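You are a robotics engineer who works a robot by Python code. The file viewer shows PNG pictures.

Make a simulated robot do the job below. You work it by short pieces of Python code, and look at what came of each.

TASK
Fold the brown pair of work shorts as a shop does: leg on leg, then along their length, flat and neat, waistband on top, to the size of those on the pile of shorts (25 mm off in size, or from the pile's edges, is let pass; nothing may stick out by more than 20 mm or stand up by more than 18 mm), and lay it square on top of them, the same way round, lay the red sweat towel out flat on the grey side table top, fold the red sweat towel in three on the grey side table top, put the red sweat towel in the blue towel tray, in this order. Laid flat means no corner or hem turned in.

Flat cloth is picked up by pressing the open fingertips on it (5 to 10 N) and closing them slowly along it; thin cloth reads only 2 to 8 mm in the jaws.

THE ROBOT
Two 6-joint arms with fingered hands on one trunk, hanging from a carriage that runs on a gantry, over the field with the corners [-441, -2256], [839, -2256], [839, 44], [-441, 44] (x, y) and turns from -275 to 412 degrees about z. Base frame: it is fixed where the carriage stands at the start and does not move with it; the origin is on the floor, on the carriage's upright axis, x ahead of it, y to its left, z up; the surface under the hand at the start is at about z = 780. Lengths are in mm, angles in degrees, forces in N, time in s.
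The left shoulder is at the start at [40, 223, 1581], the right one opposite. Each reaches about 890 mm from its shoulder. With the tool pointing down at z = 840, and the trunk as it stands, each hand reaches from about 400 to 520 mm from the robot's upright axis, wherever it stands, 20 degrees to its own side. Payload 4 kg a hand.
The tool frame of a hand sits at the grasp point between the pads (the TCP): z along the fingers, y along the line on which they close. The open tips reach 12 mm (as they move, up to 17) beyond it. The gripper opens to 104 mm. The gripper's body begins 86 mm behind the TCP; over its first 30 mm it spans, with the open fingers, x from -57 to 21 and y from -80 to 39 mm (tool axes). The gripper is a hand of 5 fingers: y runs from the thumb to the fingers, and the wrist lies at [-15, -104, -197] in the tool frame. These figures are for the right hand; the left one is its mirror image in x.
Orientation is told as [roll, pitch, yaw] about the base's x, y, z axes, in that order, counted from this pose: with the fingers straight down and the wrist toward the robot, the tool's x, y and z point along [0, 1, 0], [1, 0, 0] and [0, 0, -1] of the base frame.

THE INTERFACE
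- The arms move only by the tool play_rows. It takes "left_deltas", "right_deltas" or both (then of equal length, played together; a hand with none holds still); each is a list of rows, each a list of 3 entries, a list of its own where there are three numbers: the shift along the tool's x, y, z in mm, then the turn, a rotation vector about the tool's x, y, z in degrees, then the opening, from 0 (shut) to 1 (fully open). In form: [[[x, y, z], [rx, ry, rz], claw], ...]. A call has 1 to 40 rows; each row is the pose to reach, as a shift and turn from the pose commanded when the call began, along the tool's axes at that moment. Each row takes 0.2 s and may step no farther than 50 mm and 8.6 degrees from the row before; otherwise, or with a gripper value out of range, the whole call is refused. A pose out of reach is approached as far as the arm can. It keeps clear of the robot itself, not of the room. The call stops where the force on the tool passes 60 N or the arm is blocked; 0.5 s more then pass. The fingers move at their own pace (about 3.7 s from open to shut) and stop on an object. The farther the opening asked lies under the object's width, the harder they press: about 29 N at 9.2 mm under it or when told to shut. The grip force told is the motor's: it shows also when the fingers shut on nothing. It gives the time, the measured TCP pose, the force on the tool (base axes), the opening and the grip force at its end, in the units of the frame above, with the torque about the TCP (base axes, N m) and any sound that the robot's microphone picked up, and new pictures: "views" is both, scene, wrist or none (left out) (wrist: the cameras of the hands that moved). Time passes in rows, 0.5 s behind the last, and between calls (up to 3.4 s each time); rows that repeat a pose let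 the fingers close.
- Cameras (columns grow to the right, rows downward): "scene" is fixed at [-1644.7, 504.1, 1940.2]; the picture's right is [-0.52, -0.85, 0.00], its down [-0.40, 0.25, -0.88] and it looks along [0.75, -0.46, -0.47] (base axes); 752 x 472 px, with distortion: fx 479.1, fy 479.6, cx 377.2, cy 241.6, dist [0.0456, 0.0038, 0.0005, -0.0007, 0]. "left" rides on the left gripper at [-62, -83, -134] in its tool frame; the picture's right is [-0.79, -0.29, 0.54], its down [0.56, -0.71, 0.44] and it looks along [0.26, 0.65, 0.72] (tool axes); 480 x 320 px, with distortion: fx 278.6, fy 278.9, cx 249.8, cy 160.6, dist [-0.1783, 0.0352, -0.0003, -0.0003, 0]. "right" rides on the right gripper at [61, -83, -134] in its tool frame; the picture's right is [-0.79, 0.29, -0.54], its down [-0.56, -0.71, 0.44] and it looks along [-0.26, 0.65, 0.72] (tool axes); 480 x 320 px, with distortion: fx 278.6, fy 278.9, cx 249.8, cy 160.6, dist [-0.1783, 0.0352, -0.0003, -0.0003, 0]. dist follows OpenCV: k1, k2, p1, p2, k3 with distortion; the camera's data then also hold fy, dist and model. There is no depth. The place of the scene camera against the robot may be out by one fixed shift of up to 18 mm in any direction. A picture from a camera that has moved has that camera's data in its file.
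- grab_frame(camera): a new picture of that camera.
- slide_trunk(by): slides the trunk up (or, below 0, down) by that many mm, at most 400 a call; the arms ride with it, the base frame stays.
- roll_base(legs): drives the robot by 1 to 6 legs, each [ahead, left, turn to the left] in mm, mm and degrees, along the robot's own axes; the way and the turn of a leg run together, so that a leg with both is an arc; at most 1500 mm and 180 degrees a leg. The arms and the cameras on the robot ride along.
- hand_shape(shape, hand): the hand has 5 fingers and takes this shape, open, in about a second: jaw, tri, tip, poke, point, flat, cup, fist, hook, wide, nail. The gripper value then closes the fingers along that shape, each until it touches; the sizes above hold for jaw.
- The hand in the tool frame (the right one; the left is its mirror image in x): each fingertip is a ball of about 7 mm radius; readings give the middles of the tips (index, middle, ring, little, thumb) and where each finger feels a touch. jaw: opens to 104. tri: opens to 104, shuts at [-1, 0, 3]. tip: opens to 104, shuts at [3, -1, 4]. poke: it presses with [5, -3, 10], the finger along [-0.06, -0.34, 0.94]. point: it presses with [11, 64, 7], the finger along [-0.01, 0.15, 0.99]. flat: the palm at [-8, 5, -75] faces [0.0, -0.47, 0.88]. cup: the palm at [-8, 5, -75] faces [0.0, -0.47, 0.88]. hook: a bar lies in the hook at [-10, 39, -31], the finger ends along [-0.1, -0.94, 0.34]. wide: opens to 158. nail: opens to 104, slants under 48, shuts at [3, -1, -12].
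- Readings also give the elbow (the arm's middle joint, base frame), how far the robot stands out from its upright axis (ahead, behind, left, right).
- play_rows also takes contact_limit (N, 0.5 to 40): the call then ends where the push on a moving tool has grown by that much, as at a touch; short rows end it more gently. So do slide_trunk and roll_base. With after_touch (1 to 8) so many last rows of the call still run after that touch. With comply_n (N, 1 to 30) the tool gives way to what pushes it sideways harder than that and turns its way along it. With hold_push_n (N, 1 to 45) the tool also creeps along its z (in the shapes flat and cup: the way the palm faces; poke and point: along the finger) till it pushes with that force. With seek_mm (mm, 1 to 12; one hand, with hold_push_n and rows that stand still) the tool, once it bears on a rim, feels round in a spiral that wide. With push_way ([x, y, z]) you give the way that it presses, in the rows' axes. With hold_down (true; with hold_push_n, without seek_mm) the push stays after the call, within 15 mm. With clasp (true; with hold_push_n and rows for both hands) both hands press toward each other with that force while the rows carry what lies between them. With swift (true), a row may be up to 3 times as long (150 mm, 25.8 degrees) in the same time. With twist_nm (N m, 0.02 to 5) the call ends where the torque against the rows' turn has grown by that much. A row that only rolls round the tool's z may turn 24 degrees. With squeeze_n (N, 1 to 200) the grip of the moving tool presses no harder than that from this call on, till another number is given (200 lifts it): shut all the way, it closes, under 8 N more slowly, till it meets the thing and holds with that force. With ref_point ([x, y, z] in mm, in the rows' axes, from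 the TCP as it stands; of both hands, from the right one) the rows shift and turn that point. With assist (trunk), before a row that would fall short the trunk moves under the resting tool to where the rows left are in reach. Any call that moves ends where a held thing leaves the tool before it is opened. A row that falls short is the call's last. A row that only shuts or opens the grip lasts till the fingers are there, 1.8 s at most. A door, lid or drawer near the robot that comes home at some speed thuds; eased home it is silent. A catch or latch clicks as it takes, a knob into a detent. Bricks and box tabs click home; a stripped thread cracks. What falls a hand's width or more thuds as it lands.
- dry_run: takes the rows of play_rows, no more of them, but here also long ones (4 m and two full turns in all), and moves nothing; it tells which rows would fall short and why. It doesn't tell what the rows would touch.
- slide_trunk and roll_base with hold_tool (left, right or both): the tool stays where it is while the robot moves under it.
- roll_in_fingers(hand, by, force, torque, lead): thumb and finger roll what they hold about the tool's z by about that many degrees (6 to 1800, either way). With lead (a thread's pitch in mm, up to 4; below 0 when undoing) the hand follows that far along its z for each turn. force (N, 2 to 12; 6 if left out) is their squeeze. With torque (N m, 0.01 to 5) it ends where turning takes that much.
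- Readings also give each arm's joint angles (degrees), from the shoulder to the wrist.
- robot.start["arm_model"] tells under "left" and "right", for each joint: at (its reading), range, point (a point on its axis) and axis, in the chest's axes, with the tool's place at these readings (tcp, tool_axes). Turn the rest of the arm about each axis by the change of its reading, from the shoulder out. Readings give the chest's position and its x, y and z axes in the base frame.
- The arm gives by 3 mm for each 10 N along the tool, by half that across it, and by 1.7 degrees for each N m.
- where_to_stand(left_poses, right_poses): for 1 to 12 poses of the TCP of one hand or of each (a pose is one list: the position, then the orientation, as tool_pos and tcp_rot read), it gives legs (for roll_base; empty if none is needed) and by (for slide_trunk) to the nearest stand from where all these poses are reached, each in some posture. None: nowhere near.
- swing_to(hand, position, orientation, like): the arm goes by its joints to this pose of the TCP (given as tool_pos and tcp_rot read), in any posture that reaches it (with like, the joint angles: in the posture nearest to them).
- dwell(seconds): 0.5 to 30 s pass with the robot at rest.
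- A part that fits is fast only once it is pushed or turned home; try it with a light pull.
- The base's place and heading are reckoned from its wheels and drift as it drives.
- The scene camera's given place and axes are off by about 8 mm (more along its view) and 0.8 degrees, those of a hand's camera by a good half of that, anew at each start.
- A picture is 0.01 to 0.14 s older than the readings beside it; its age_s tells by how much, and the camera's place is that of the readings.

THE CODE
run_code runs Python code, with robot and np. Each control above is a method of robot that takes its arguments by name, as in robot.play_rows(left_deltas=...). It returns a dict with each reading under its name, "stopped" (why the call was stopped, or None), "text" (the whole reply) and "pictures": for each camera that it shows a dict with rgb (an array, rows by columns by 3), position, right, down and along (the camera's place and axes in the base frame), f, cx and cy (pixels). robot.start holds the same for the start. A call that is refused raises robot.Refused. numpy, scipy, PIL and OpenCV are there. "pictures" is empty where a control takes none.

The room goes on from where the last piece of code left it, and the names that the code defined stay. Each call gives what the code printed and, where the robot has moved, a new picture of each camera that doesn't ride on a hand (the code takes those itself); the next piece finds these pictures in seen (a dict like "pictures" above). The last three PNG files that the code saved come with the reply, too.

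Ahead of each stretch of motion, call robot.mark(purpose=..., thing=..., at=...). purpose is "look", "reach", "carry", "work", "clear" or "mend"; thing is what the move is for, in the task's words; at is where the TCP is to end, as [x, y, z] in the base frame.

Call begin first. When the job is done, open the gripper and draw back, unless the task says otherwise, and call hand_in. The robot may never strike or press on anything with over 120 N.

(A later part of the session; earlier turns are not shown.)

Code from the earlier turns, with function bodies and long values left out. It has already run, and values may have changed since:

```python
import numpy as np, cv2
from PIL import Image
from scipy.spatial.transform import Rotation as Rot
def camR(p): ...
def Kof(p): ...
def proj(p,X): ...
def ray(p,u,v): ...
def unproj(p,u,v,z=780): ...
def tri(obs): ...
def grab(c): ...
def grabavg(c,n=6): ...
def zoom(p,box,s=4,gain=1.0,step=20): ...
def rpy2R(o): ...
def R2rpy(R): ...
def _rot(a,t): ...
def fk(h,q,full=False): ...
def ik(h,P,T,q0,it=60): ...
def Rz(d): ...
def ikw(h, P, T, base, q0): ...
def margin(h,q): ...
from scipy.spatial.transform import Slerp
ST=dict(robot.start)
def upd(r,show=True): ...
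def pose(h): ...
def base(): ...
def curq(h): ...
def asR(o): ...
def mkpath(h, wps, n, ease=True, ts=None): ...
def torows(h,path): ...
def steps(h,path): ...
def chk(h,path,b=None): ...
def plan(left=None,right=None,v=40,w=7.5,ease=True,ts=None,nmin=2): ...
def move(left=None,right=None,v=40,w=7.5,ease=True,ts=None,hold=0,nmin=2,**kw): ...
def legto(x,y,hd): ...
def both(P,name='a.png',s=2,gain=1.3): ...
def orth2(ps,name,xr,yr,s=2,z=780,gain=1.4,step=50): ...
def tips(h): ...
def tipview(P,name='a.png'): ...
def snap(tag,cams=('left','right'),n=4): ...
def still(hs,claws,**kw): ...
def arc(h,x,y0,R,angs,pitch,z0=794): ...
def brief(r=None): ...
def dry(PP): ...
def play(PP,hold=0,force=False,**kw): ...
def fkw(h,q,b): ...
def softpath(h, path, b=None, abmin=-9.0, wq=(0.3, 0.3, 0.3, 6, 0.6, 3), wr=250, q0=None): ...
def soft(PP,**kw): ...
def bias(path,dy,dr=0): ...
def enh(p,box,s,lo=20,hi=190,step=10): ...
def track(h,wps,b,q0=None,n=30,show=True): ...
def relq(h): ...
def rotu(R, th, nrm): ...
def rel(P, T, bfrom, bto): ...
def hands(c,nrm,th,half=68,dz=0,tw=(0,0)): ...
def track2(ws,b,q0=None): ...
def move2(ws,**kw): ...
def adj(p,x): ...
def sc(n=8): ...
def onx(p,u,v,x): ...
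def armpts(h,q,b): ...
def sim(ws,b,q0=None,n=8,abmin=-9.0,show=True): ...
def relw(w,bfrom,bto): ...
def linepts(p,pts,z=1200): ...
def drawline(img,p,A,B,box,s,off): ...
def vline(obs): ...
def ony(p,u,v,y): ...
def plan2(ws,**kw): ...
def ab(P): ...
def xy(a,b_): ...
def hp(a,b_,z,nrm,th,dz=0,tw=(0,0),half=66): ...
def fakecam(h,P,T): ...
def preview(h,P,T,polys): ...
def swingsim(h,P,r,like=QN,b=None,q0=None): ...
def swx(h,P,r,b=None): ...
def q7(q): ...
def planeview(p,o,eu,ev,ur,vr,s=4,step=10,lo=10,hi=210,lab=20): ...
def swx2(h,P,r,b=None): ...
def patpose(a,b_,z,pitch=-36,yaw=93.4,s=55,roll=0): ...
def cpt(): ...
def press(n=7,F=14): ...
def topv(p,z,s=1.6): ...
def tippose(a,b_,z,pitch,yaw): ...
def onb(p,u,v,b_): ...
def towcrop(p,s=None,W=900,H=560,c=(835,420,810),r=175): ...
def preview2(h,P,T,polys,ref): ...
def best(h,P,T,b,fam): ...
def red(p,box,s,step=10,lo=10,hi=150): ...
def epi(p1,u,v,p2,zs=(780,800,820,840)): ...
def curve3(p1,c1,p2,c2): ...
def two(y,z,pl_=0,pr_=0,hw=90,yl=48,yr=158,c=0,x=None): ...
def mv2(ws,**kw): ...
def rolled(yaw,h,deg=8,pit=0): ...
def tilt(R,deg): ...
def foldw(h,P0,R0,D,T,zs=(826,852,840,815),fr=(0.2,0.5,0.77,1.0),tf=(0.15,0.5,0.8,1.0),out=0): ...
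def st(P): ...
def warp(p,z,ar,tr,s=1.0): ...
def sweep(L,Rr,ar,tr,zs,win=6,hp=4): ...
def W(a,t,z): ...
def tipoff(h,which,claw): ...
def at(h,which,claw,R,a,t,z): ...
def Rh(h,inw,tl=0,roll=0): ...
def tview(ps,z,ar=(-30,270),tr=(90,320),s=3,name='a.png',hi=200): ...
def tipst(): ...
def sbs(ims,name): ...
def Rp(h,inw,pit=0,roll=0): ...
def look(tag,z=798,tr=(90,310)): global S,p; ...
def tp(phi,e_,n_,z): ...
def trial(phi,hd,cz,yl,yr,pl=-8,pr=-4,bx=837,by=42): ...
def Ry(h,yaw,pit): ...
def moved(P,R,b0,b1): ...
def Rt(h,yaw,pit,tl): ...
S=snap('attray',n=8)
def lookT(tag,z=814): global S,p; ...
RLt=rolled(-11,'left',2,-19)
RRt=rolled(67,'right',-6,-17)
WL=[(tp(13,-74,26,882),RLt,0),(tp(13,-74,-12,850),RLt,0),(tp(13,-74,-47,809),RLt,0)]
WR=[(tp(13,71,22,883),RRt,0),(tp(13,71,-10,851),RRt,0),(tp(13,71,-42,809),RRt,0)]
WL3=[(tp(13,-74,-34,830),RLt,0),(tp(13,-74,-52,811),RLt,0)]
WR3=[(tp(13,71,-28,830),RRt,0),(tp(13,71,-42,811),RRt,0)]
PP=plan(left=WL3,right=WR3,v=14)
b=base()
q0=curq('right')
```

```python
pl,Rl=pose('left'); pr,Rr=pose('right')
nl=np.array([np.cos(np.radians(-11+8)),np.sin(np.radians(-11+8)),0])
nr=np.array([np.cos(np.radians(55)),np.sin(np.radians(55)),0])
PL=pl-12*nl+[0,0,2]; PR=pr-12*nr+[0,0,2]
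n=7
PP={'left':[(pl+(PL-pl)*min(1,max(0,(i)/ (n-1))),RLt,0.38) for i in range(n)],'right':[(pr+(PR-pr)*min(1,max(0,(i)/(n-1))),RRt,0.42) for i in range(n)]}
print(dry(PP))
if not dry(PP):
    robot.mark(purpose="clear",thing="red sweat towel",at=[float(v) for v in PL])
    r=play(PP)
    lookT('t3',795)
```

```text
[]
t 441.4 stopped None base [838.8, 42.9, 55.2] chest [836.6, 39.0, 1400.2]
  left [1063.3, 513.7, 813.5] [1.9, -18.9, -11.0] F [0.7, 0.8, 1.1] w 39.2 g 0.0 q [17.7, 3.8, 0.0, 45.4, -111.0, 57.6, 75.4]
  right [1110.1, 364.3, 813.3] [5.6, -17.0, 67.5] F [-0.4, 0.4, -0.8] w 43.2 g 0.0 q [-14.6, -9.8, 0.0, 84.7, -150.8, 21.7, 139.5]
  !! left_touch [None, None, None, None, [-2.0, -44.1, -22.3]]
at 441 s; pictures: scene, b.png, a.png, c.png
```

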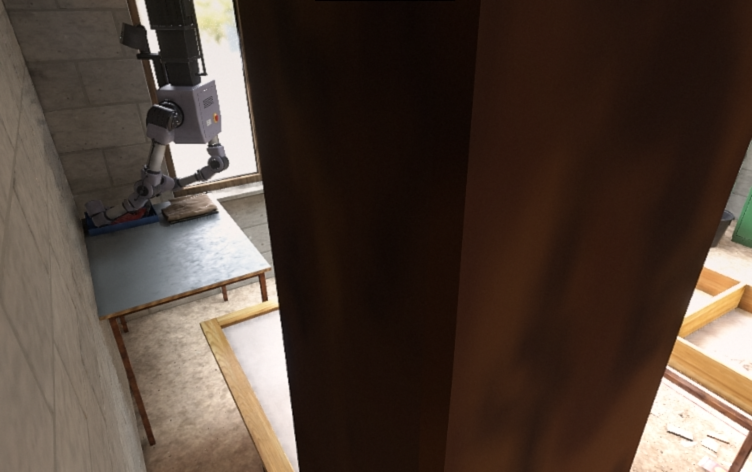

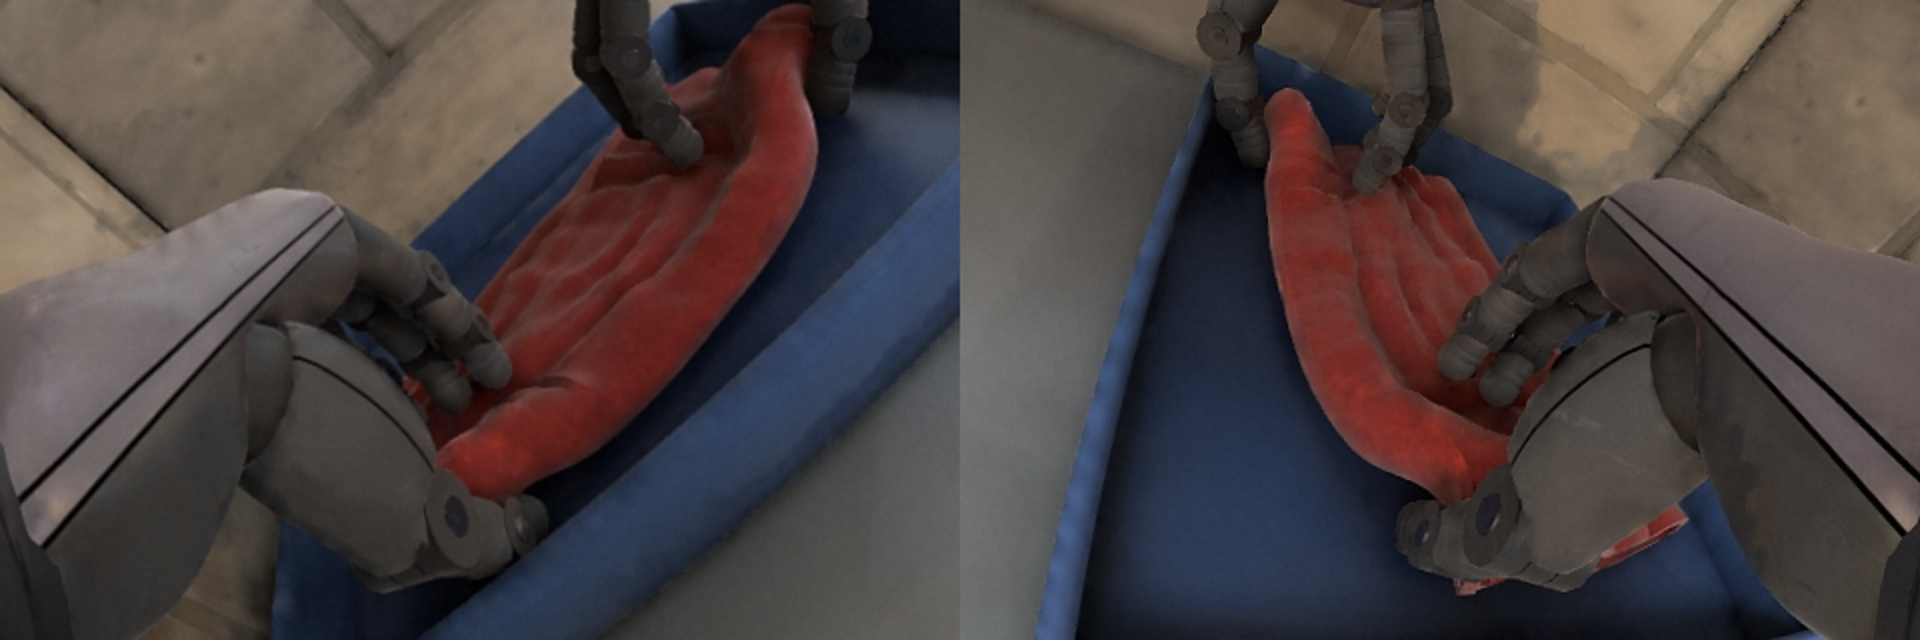

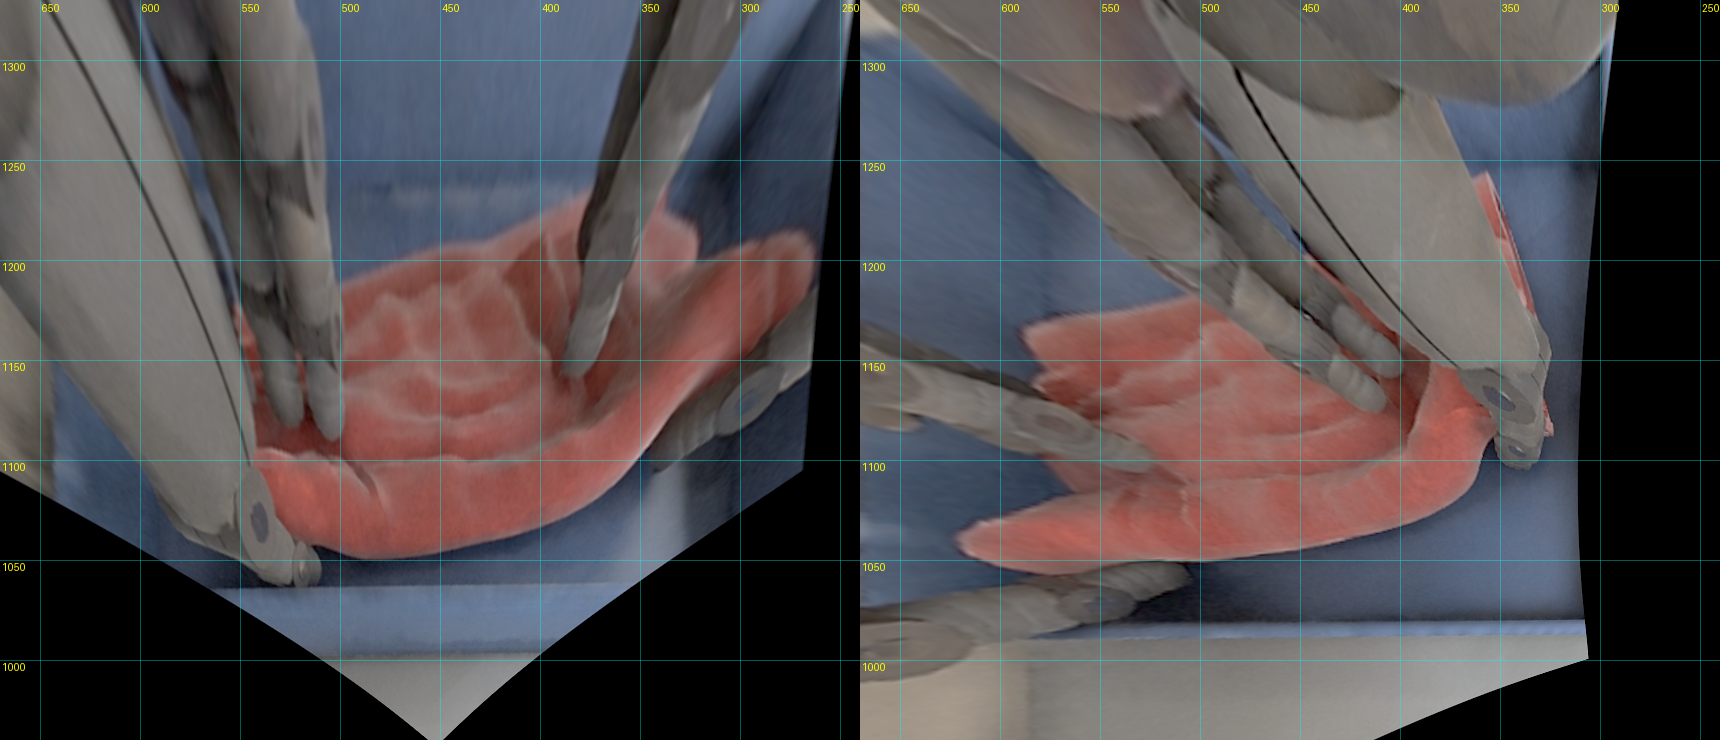

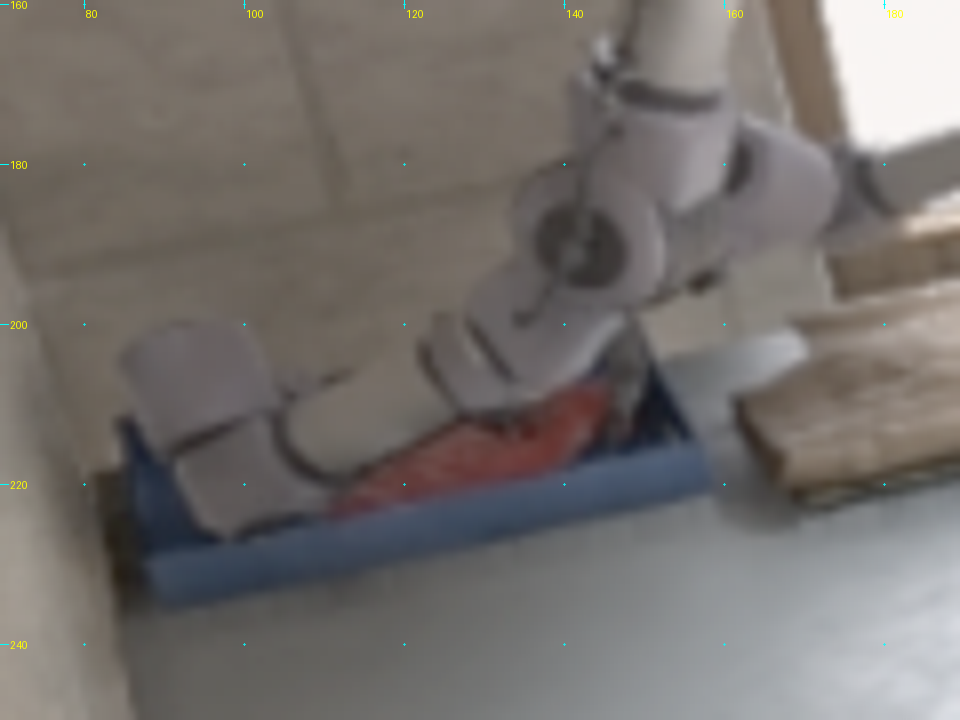

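```python
pl,Rl=pose('left'); pr,Rr=pose('right')
WL4=[(pl+[1,0,22],RLt,0.38),(pl+[-12,0,48],RLt,0.42),(pl+[-15,-5,100],RLt,0.5)]
WR4=[(pr+[-4,-8,20],RRt,0.55),(pr+[-8,-18,48],RRt,0.6),(pr+[-5,-25,100],RRt,0.6)]
PP=plan(left=WL4,right=WR4,v=18)
print(len(PP['left']),dry(PP))
if not dry(PP):
    robot.mark(purpose="clear",thing="red sweat towel",at=[float(v) for v in WL4[-1][0]])
    r=play(PP)
    lookT('t4',795)
```

```text
8 ["right hand would fall short: row 6, 7, 8 (row 6: the arm would meet the robot's body; short by 8.0 mm and 0.0 degrees; the last pose is in reach with the trunk moved by 50.0 mm; with assist the robot looks for a place from which the rows are in reach)"]
at 441 s; pictures: scene
```

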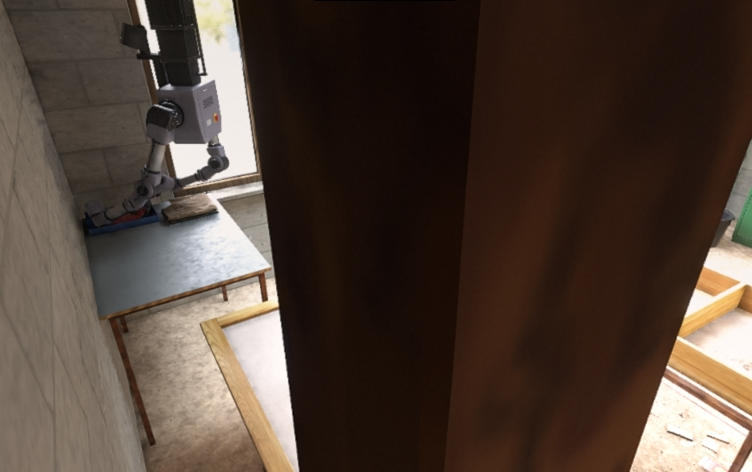

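```python
for last in ([10,-25,100],[20,-25,100],[25,-20,100]):
    WR4=[(pr+[-3,-8,20],RRt,0.55),(pr+[-3,-16,48],RRt,0.6),(pr+last,RRt,0.6)]
    PP=plan(left=WL4,right=WR4,v=18)
    d=dry(PP); print(last,len(PP['left']),d)
    if not d: break
if not d:
    robot.mark(purpose="clear",thing="red sweat towel",at=[float(v) for v in WL4[-1][0]])
    r=play(PP)
    lookT('t4',795)
```

```text
[10, -25, 100] 8 []
t 443.5 stopped None base [838.8, 42.9, 55.2] chest [836.5, 39.0, 1400.2]
  left [1048.4, 509.2, 913.0] [1.9, -18.9, -11.0] F [0.0, 1.0, 0.2] w 51.6 g 0.1 q [11.7, 7.3, 0.0, 73.1, -117.6, 67.8, 97.0]
  right [1120.4, 339.6, 913.7] [6.1, -17.1, 66.8] F [0.0, 0.1, -0.4] w 63.2 g 0.0 q [-20.3, -8.3, 0.0, 110.7, -161.9, 40.6, 154.7]
at 444 s; pictures: scene, b.png, a.png, c.png
```

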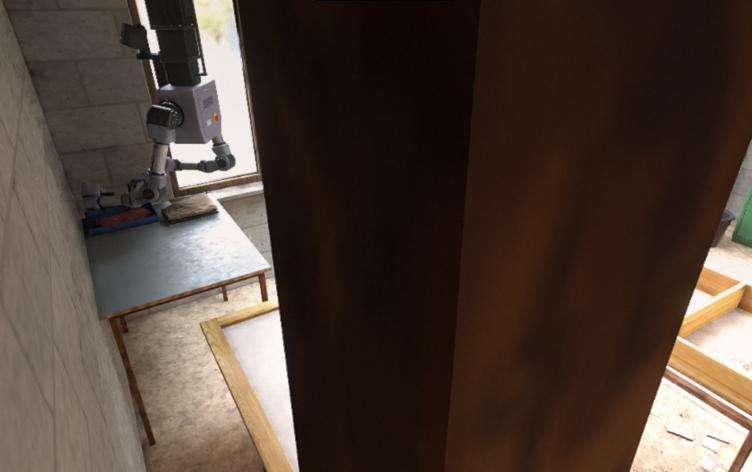

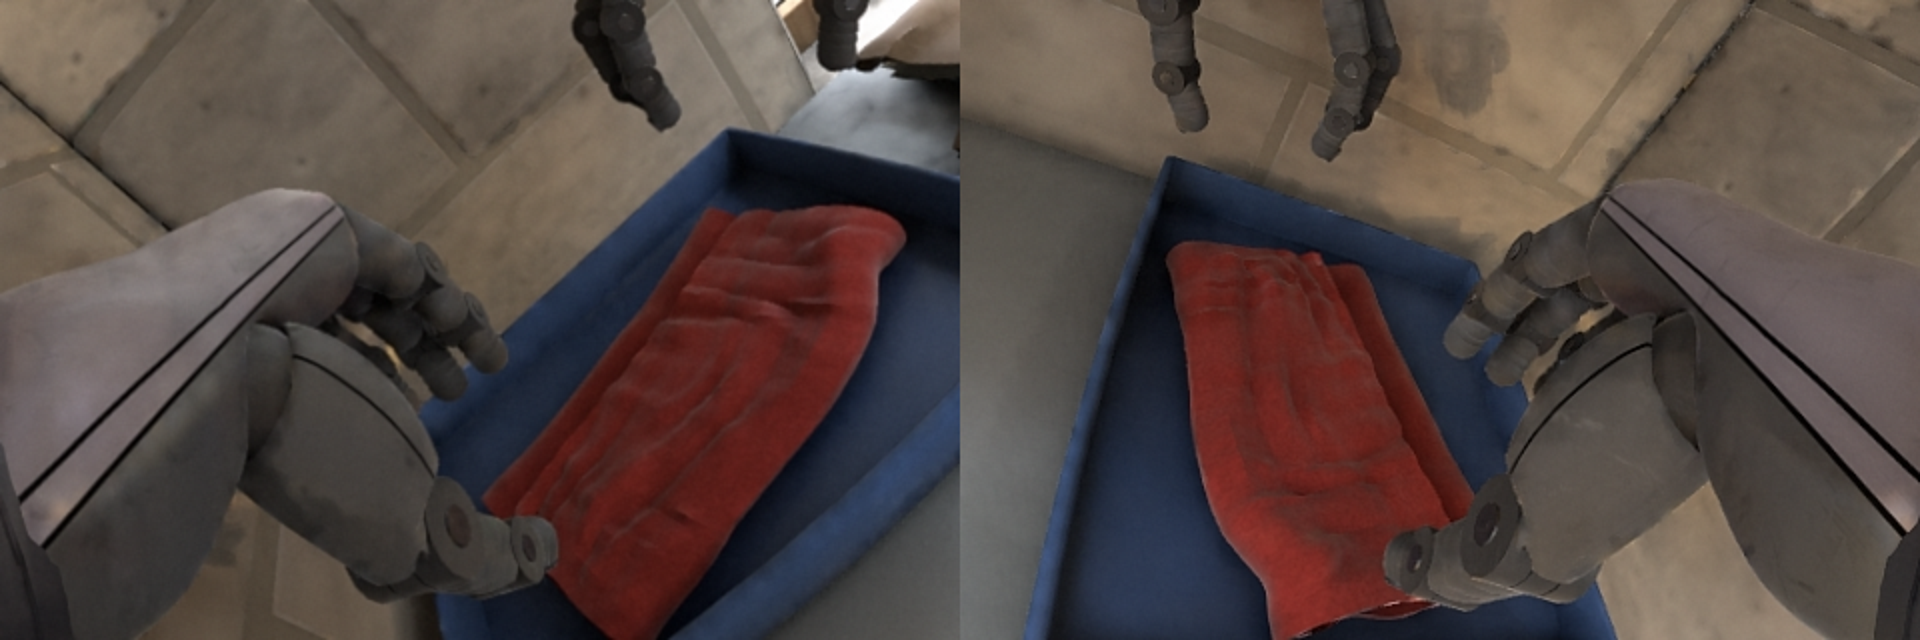

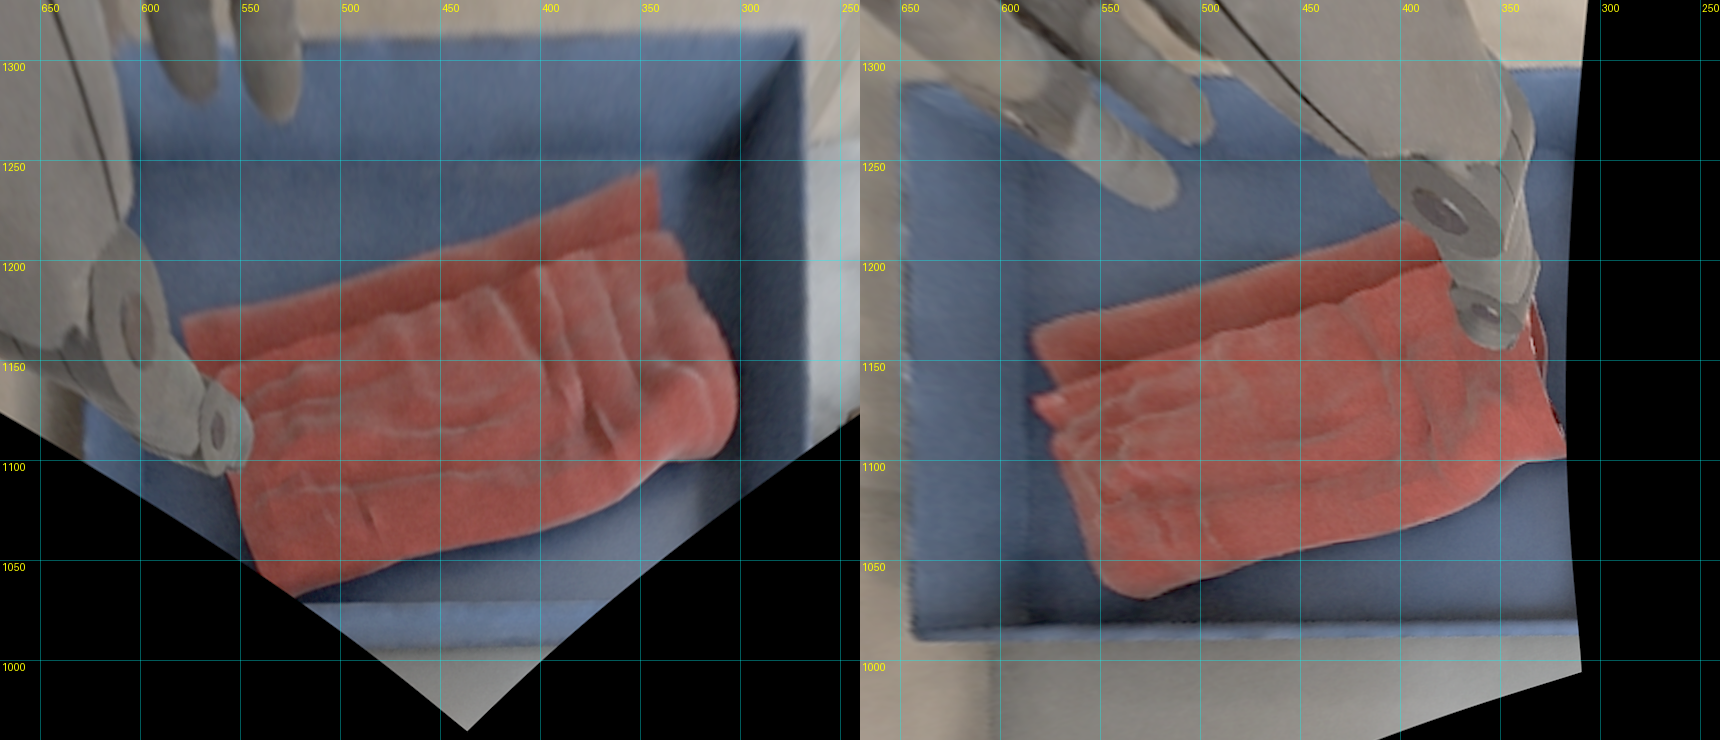

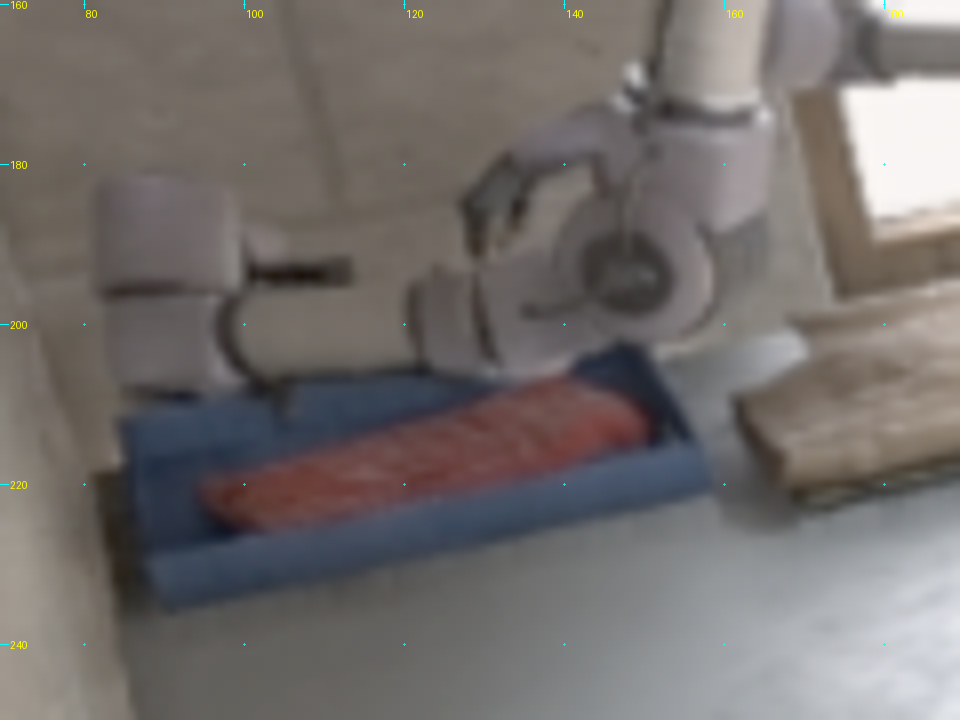

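```python
S=snap('t5',n=12)
zoom(S['left'],(320,80,480,200),7,2.0).save('a.png')
zoom(S['right'],(90,200,270,320),7,2.0).save('b.png')
zoom(S['right'],(90,105,230,205),8,2.0).save('c.png')
for h in ('left','right'): print(h,S[h]['position'])
```

```text
left [ 916.2  460.7 1010.5]
right [1031.4  247.9 1022.8]
at 444 s; pictures: a.png, b.png, c.png
```

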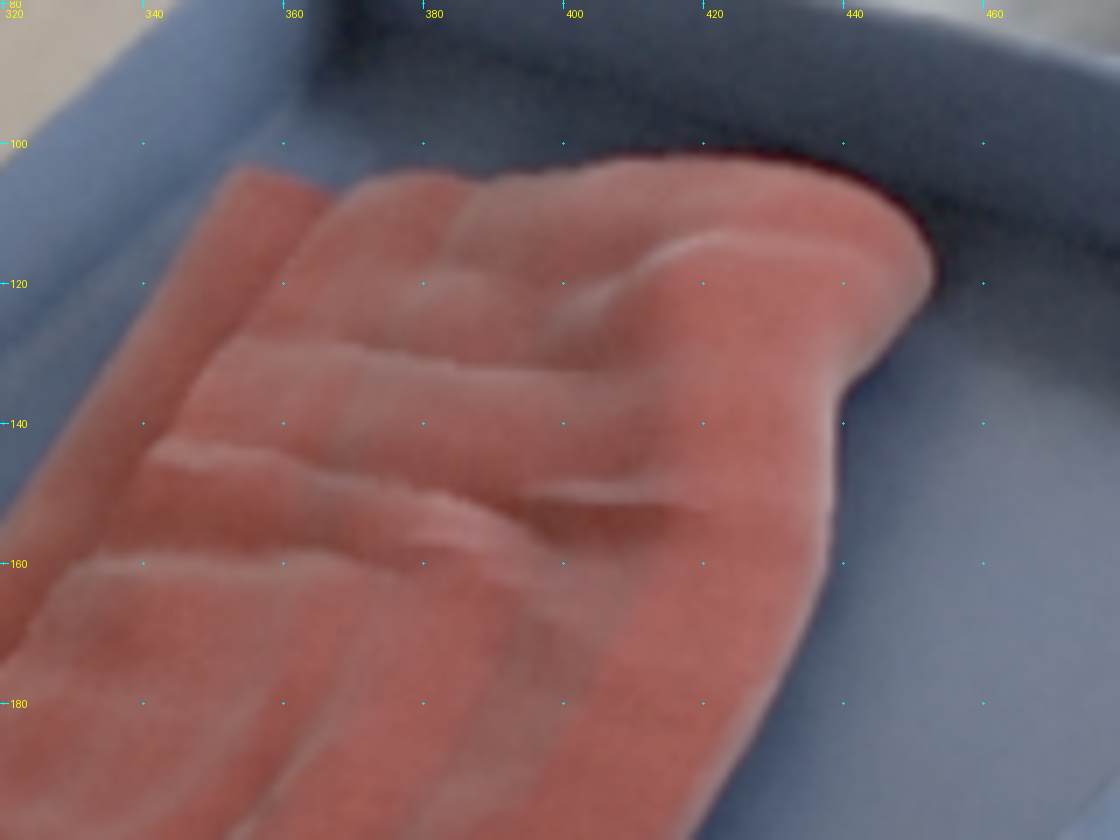

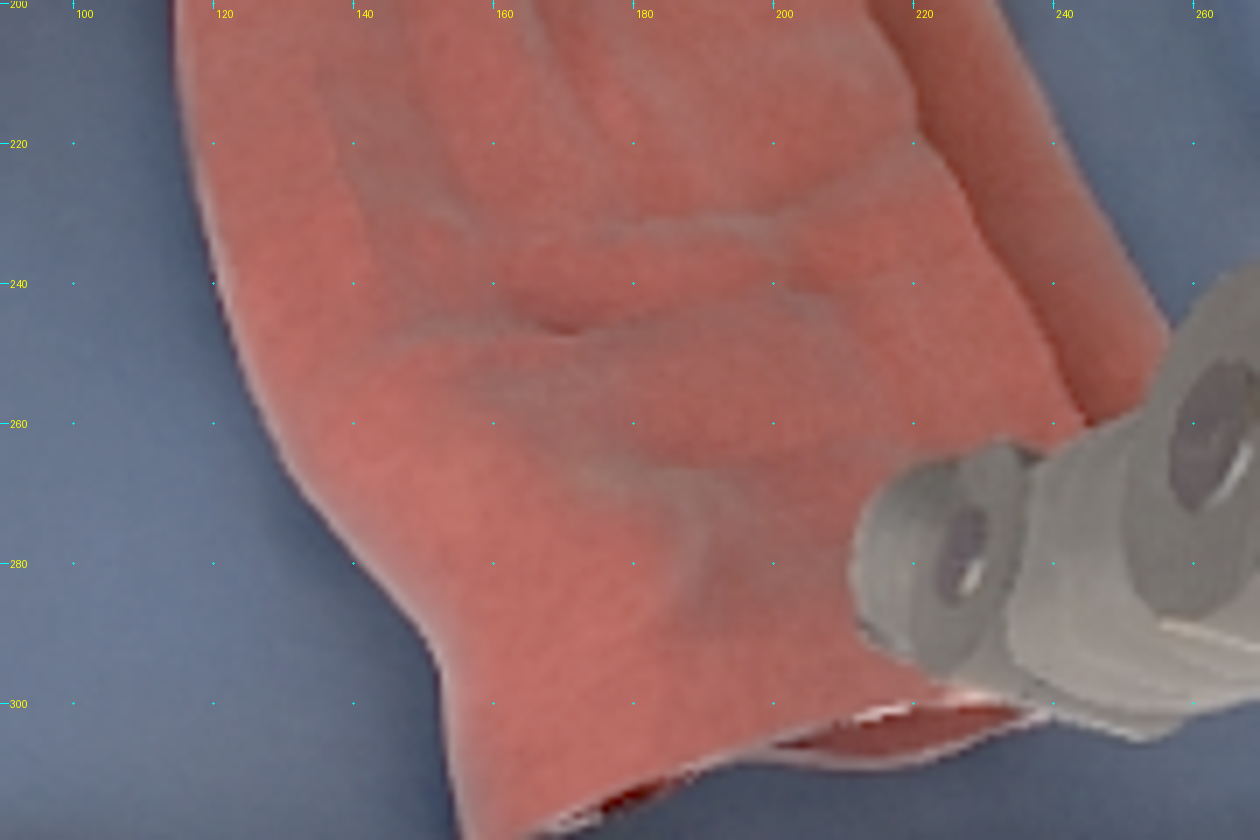

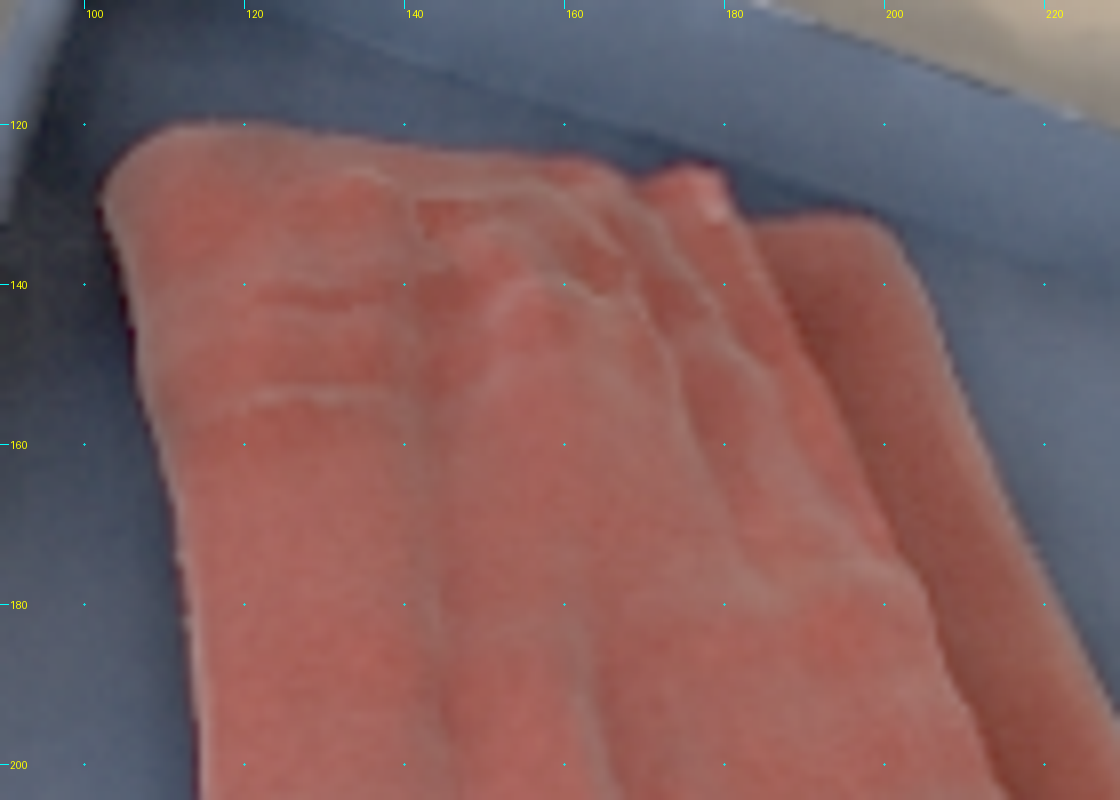

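```python
Lp=[(452,115),(447,109),(440,105),(430,103),(418,102),(405,103),(392,105),(380,104)]
Rp=[(166,318),(175,313),(188,309),(200,305),(212,302),(225,299)]
for z in (795,803,811,819):
    print(z,'L',[tuple(np.round(unproj(S['left'],u,v,z)[:2]).astype(int).tolist()) for u,v in Lp])
    print('    R',[tuple(np.round(unproj(S['right'],u,v,z)[:2]).astype(int).tolist()) for u,v in Rp])
print(tri([(S['left'],342,144),(S['right'],221,219)]))
print(tri([(S['left'],243,249),(S['right'],199,133)]))
print(tri([(S['left'],345,256),(S['right'],130,154)]))
print(tri([(S['left'],363,64),(S['right'],0,0)]) if False else '')
orth2([S['left'],S['right']],'a.png',(1000,1290),(270,630),s=2.4,z=802,gain=2.0)
```

```text
795 L [(1107, 308), (1118, 303), (1129, 301), (1142, 303), (1157, 307), (1172, 315), (1186, 324), (1204, 329)]
    R [(1110, 318), (1118, 323), (1130, 326), (1142, 330), (1154, 333), (1168, 336)]
803 L [(1100, 314), (1111, 309), (1121, 307), (1134, 309), (1148, 313), (1162, 320), (1176, 329), (1193, 334)]
    R [(1107, 316), (1115, 320), (1126, 324), (1138, 327), (1149, 330), (1163, 333)]
811 L [(1093, 320), (1103, 315), (1114, 313), (1126, 315), (1139, 319), (1153, 326), (1166, 334), (1182, 339)]
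    R [(1105, 313), (1112, 318), (1123, 321), (1134, 324), (1145, 327), (1158, 330)]
819 L [(1086, 325), (1096, 321), (1106, 319), (1117, 321), (1130, 324), (1143, 331), (1156, 339), (1172, 343)]
    R [(1102, 311), (1109, 315), (1120, 318), (1130, 322), (1141, 324), (1153, 327)]
(array([1160.9,  408.4,  821.8]), [array([-0.1, -0. ]), array([-0.1,  0.1])])
(array([1159.2,  572.6,  801.5]), [array([-0.1, -0. ]), array([-0.,  0.])])
(array([1064. ,  481.4,  807.1]), [array([-2.9, -1.5]), array([-2.3,  1.2])])
at 444 s; pictures: a.png
```

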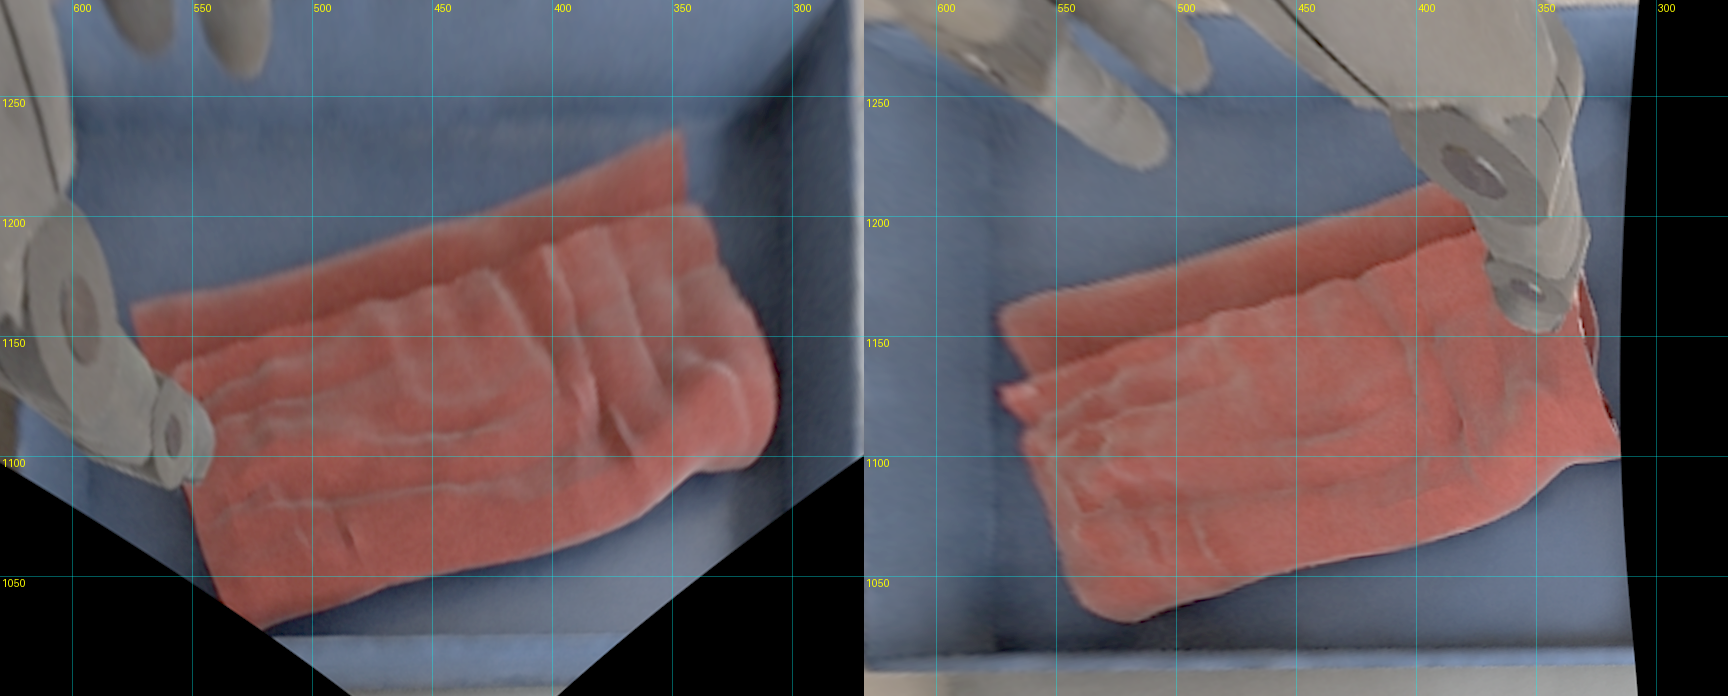

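```python
c=0.25
def tcp_for_thumb(P,R,c): return np.array(P,float)-R@tipoff('right','thumb',c)
A=tcp_for_thumb([1117,331,829],RRt,c); B=tcp_for_thumb([1117,331,796],RRt,c)
print(A,B)
track('right',[(A,RRt),(B,RRt)],base())
for w in ('index','middle'): print(w,B+RRt@tipoff('right',w,c))
PP=plan(right=[(A,RRt,c)],v=20); print(len(PP['right']),dry(PP))
PP2=plan(right=[(A,RRt,c),(B,RRt,c)],v=20); print(dry(PP2))
```

```text
[1124.6  348.1  838. ] [1124.6  348.1  805. ]
right [1124.6  348.1  838. ] [  6. -17.  67.] q [ -16.7   -7.    92.6 -153.3   27.   145.7] err 0.0 min|q5| 27 minab -8 dq 1
right [1124.6  348.1  805. ] [  6. -17.  67.] q [ -15.    -6.9   83.5 -144.9   20.5  136.6] err 0.0 min|q5| 20 minab -7 dq 0
index [1124.4  370.3  808.3]
middle [1141.4  363.7  806.6]
6 []
[]
at 444 s; pictures: scene
```

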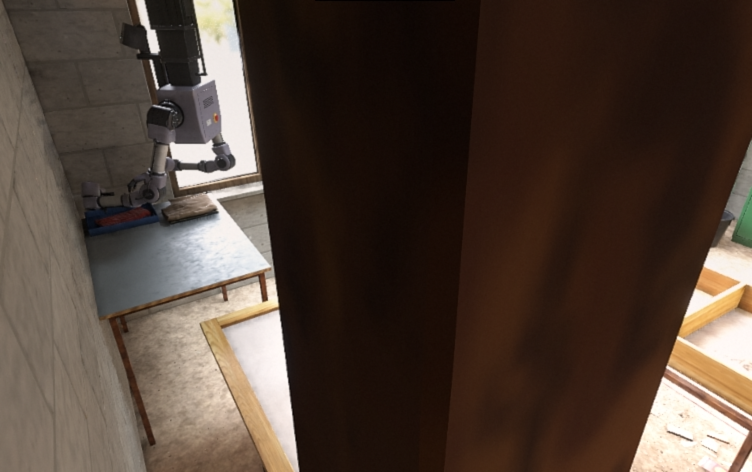

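```python
robot.mark(purpose="work",thing="red sweat towel",at=[float(v) for v in B])
r=play(PP)
PP=plan(right=[(B,RRt,c)],v=5,ease=False)
r=play(PP,contact_limit=3)
print(tips('right'))
S2=snap('t6',n=6)
Image.fromarray(np.hstack([S2['left']['rgb'],S2['right']['rgb']])).resize((1920,640),Image.BICUBIC).save('b.png')
zoom(S2['left'],(320,60,480,180),7,2.0).save('a.png')
```

```text
t 445.2 stopped None base [838.7, 42.9, 55.2] chest [836.4, 38.9, 1400.2]
  left [1048.4, 509.1, 913.2] [1.9, -19.0, -11.0] F [-0.2, 1.1, 0.1] w 51.6 g 0.1 q [11.7, 7.3, 0.0, 73.1, -117.6, 67.9, 97.0]
  right [1124.4, 347.4, 837.6] [6.1, -17.1, 66.8] F [-0.2, 0.2, -0.2] w 27.6 g 0.2 q [-16.8, -6.9, 0.0, 92.5, -153.0, 26.7, 145.7]
t 447.2 stopped stopped in row 7 (right hand): the force on the tool changed by as much as was asked; the commanded pose now lies on the row's line, as far along as the tool got base [838.8, 43.0, 55.2] chest [836.6, 39.0, 1400.1]
  left [1048.6, 509.3, 913.3] [1.9, -19.0, -11.0] F [-0.2, 1.1, 0.3] w 51.6 g 0.0 q [11.7, 7.3, 0.0, 73.1, -117.6, 67.9, 97.0]
  right [1124.9, 347.9, 812.1] [5.9, -16.7, 67.2] F [0.0, 0.0, 1.6] w 25.6 g 0.1 q [-15.3, -6.7, 0.0, 85.8, -147.9, 22.4, 139.9]
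  !! stopped in row 7 (right hand) the force on the tool changed by as much as was asked; the commanded pose now lies on the row's line, as far along as the tool got
[[1126.   369.2  815.5]
 [1141.7  362.7  812.8]
 [1158.7  356.3  815.2]
 [1177.6  346.   824.4]
 [1117.5  331.7  803.3]]
at 447 s; pictures: scene, b.png, a.png
```

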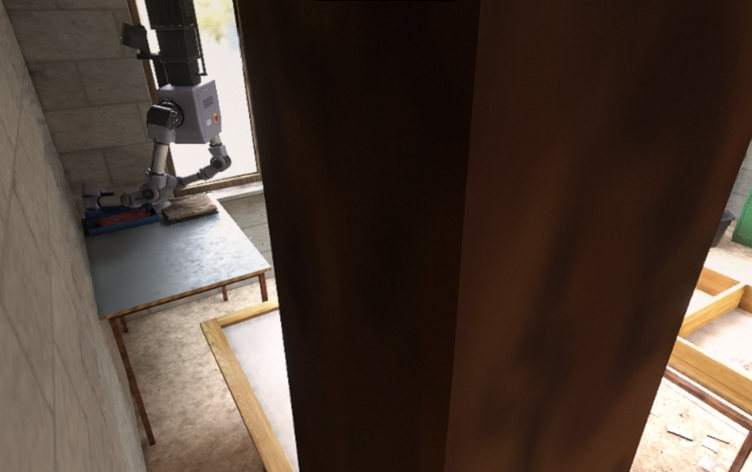

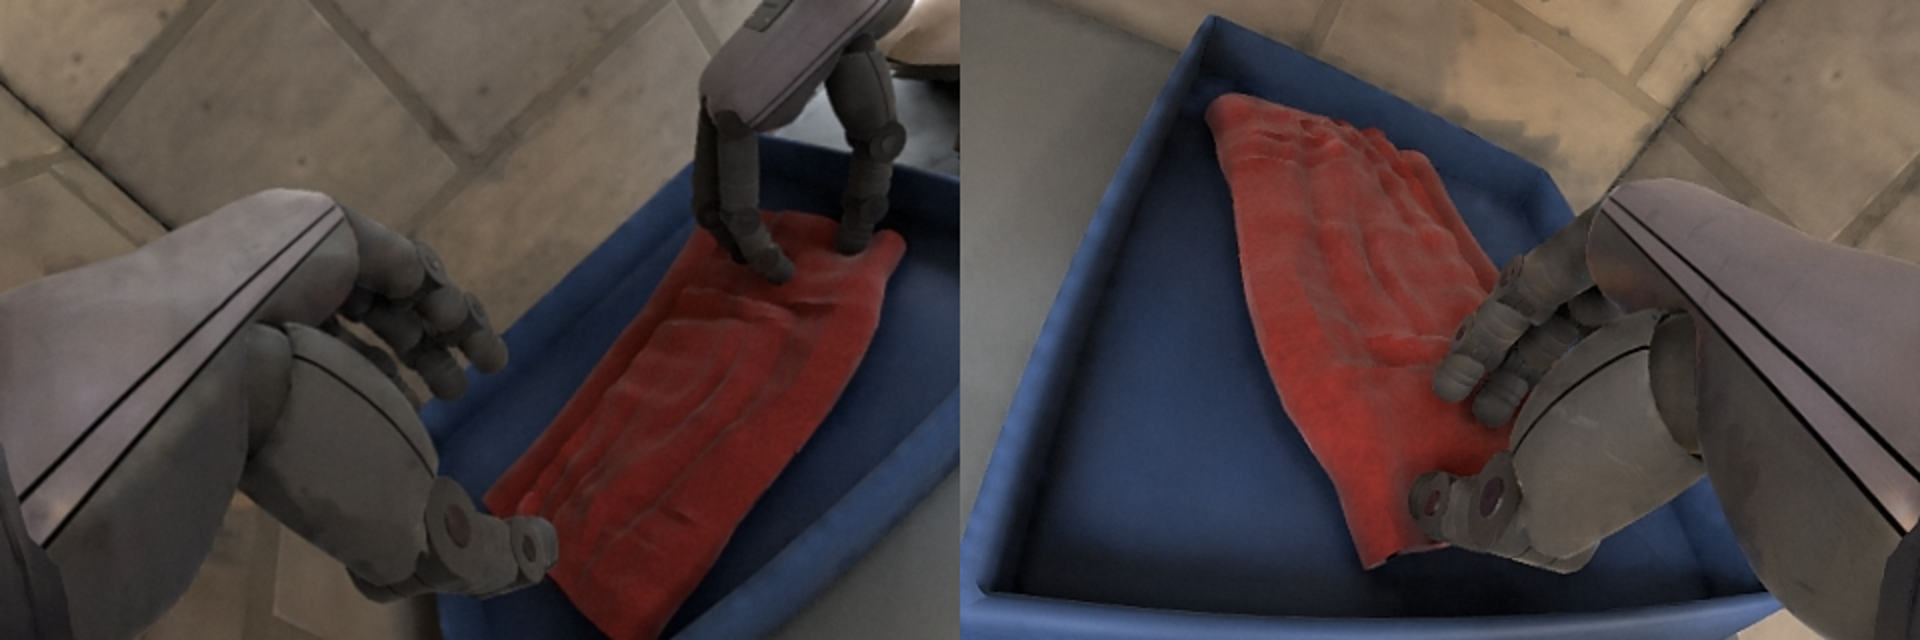

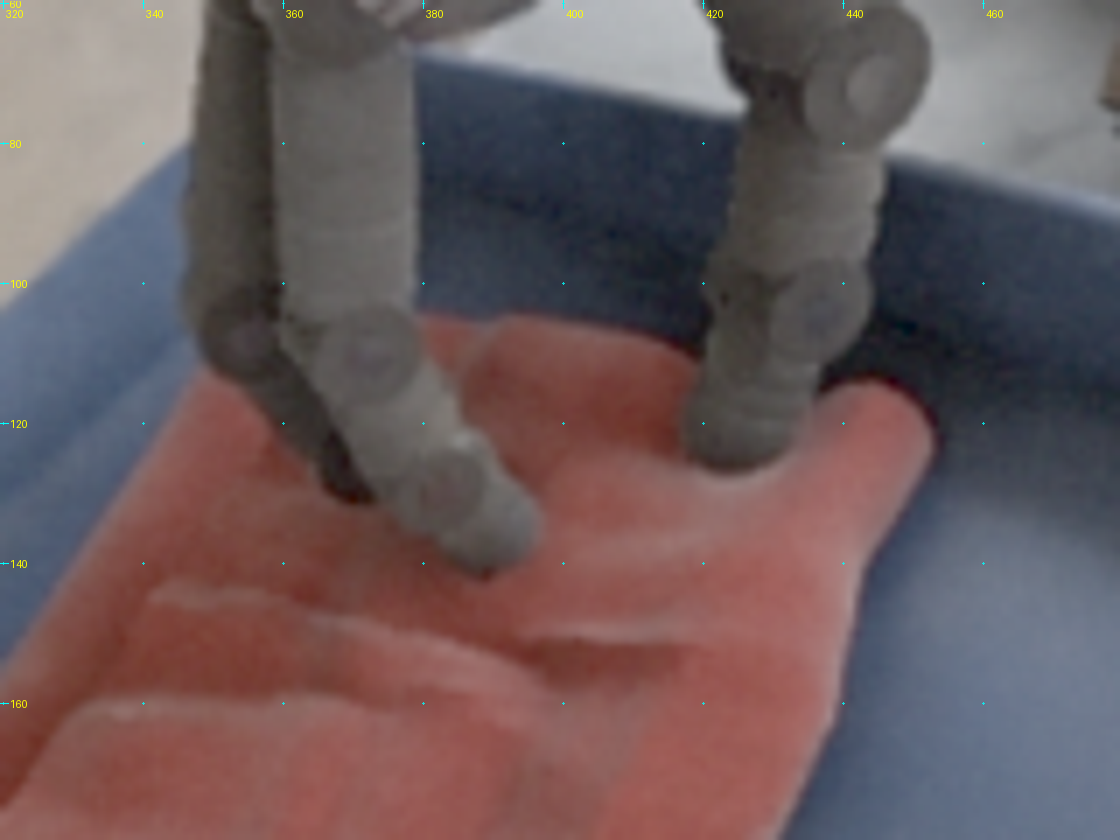

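```python
pr,Rr=pose('right')
E=np.array([1124,338,914.])
robot.mark(purpose="clear",thing="red sweat towel",at=[float(v) for v in E])
PP=plan(right=[(pr+[0,0,30],RRt,c),(E,RRt,0.6)],v=22)
r=play(PP)
S3=snap('t7',n=10)
Image.fromarray(np.hstack([S3['left']['rgb'],S3['right']['rgb']])).resize((1920,640),Image.BICUBIC).save('b.png')
Image.fromarray(np.hstack([np.array(zoom(S['left'],(330,80,470,200),6,2.0)),np.array(zoom(S3['left'],(330,80,470,200),6,2.0))])).save('a.png')
orth2([S3['left'],S3['right']],'c.png',(1000,1290),(270,630),s=2.4,z=802,gain=2.0)
```

```text
t 449.1 stopped None base [838.7, 42.9, 55.2] chest [836.5, 38.9, 1400.2]
  left [1048.4, 509.2, 913.3] [1.9, -19.0, -11.0] F [-0.1, 0.7, 0.1] w 51.6 g 0.0 q [11.7, 7.3, 0.0, 73.1, -117.6, 67.9, 97.0]
  right [1123.9, 337.4, 913.3] [5.9, -16.8, 67.2] F [-0.3, 0.2, -0.5] w 58.8 g 0.1 q [-19.9, -7.3, 0.0, 110.8, -161.6, 41.3, 155.2]
at 449 s; pictures: scene, b.png, a.png, c.png
```

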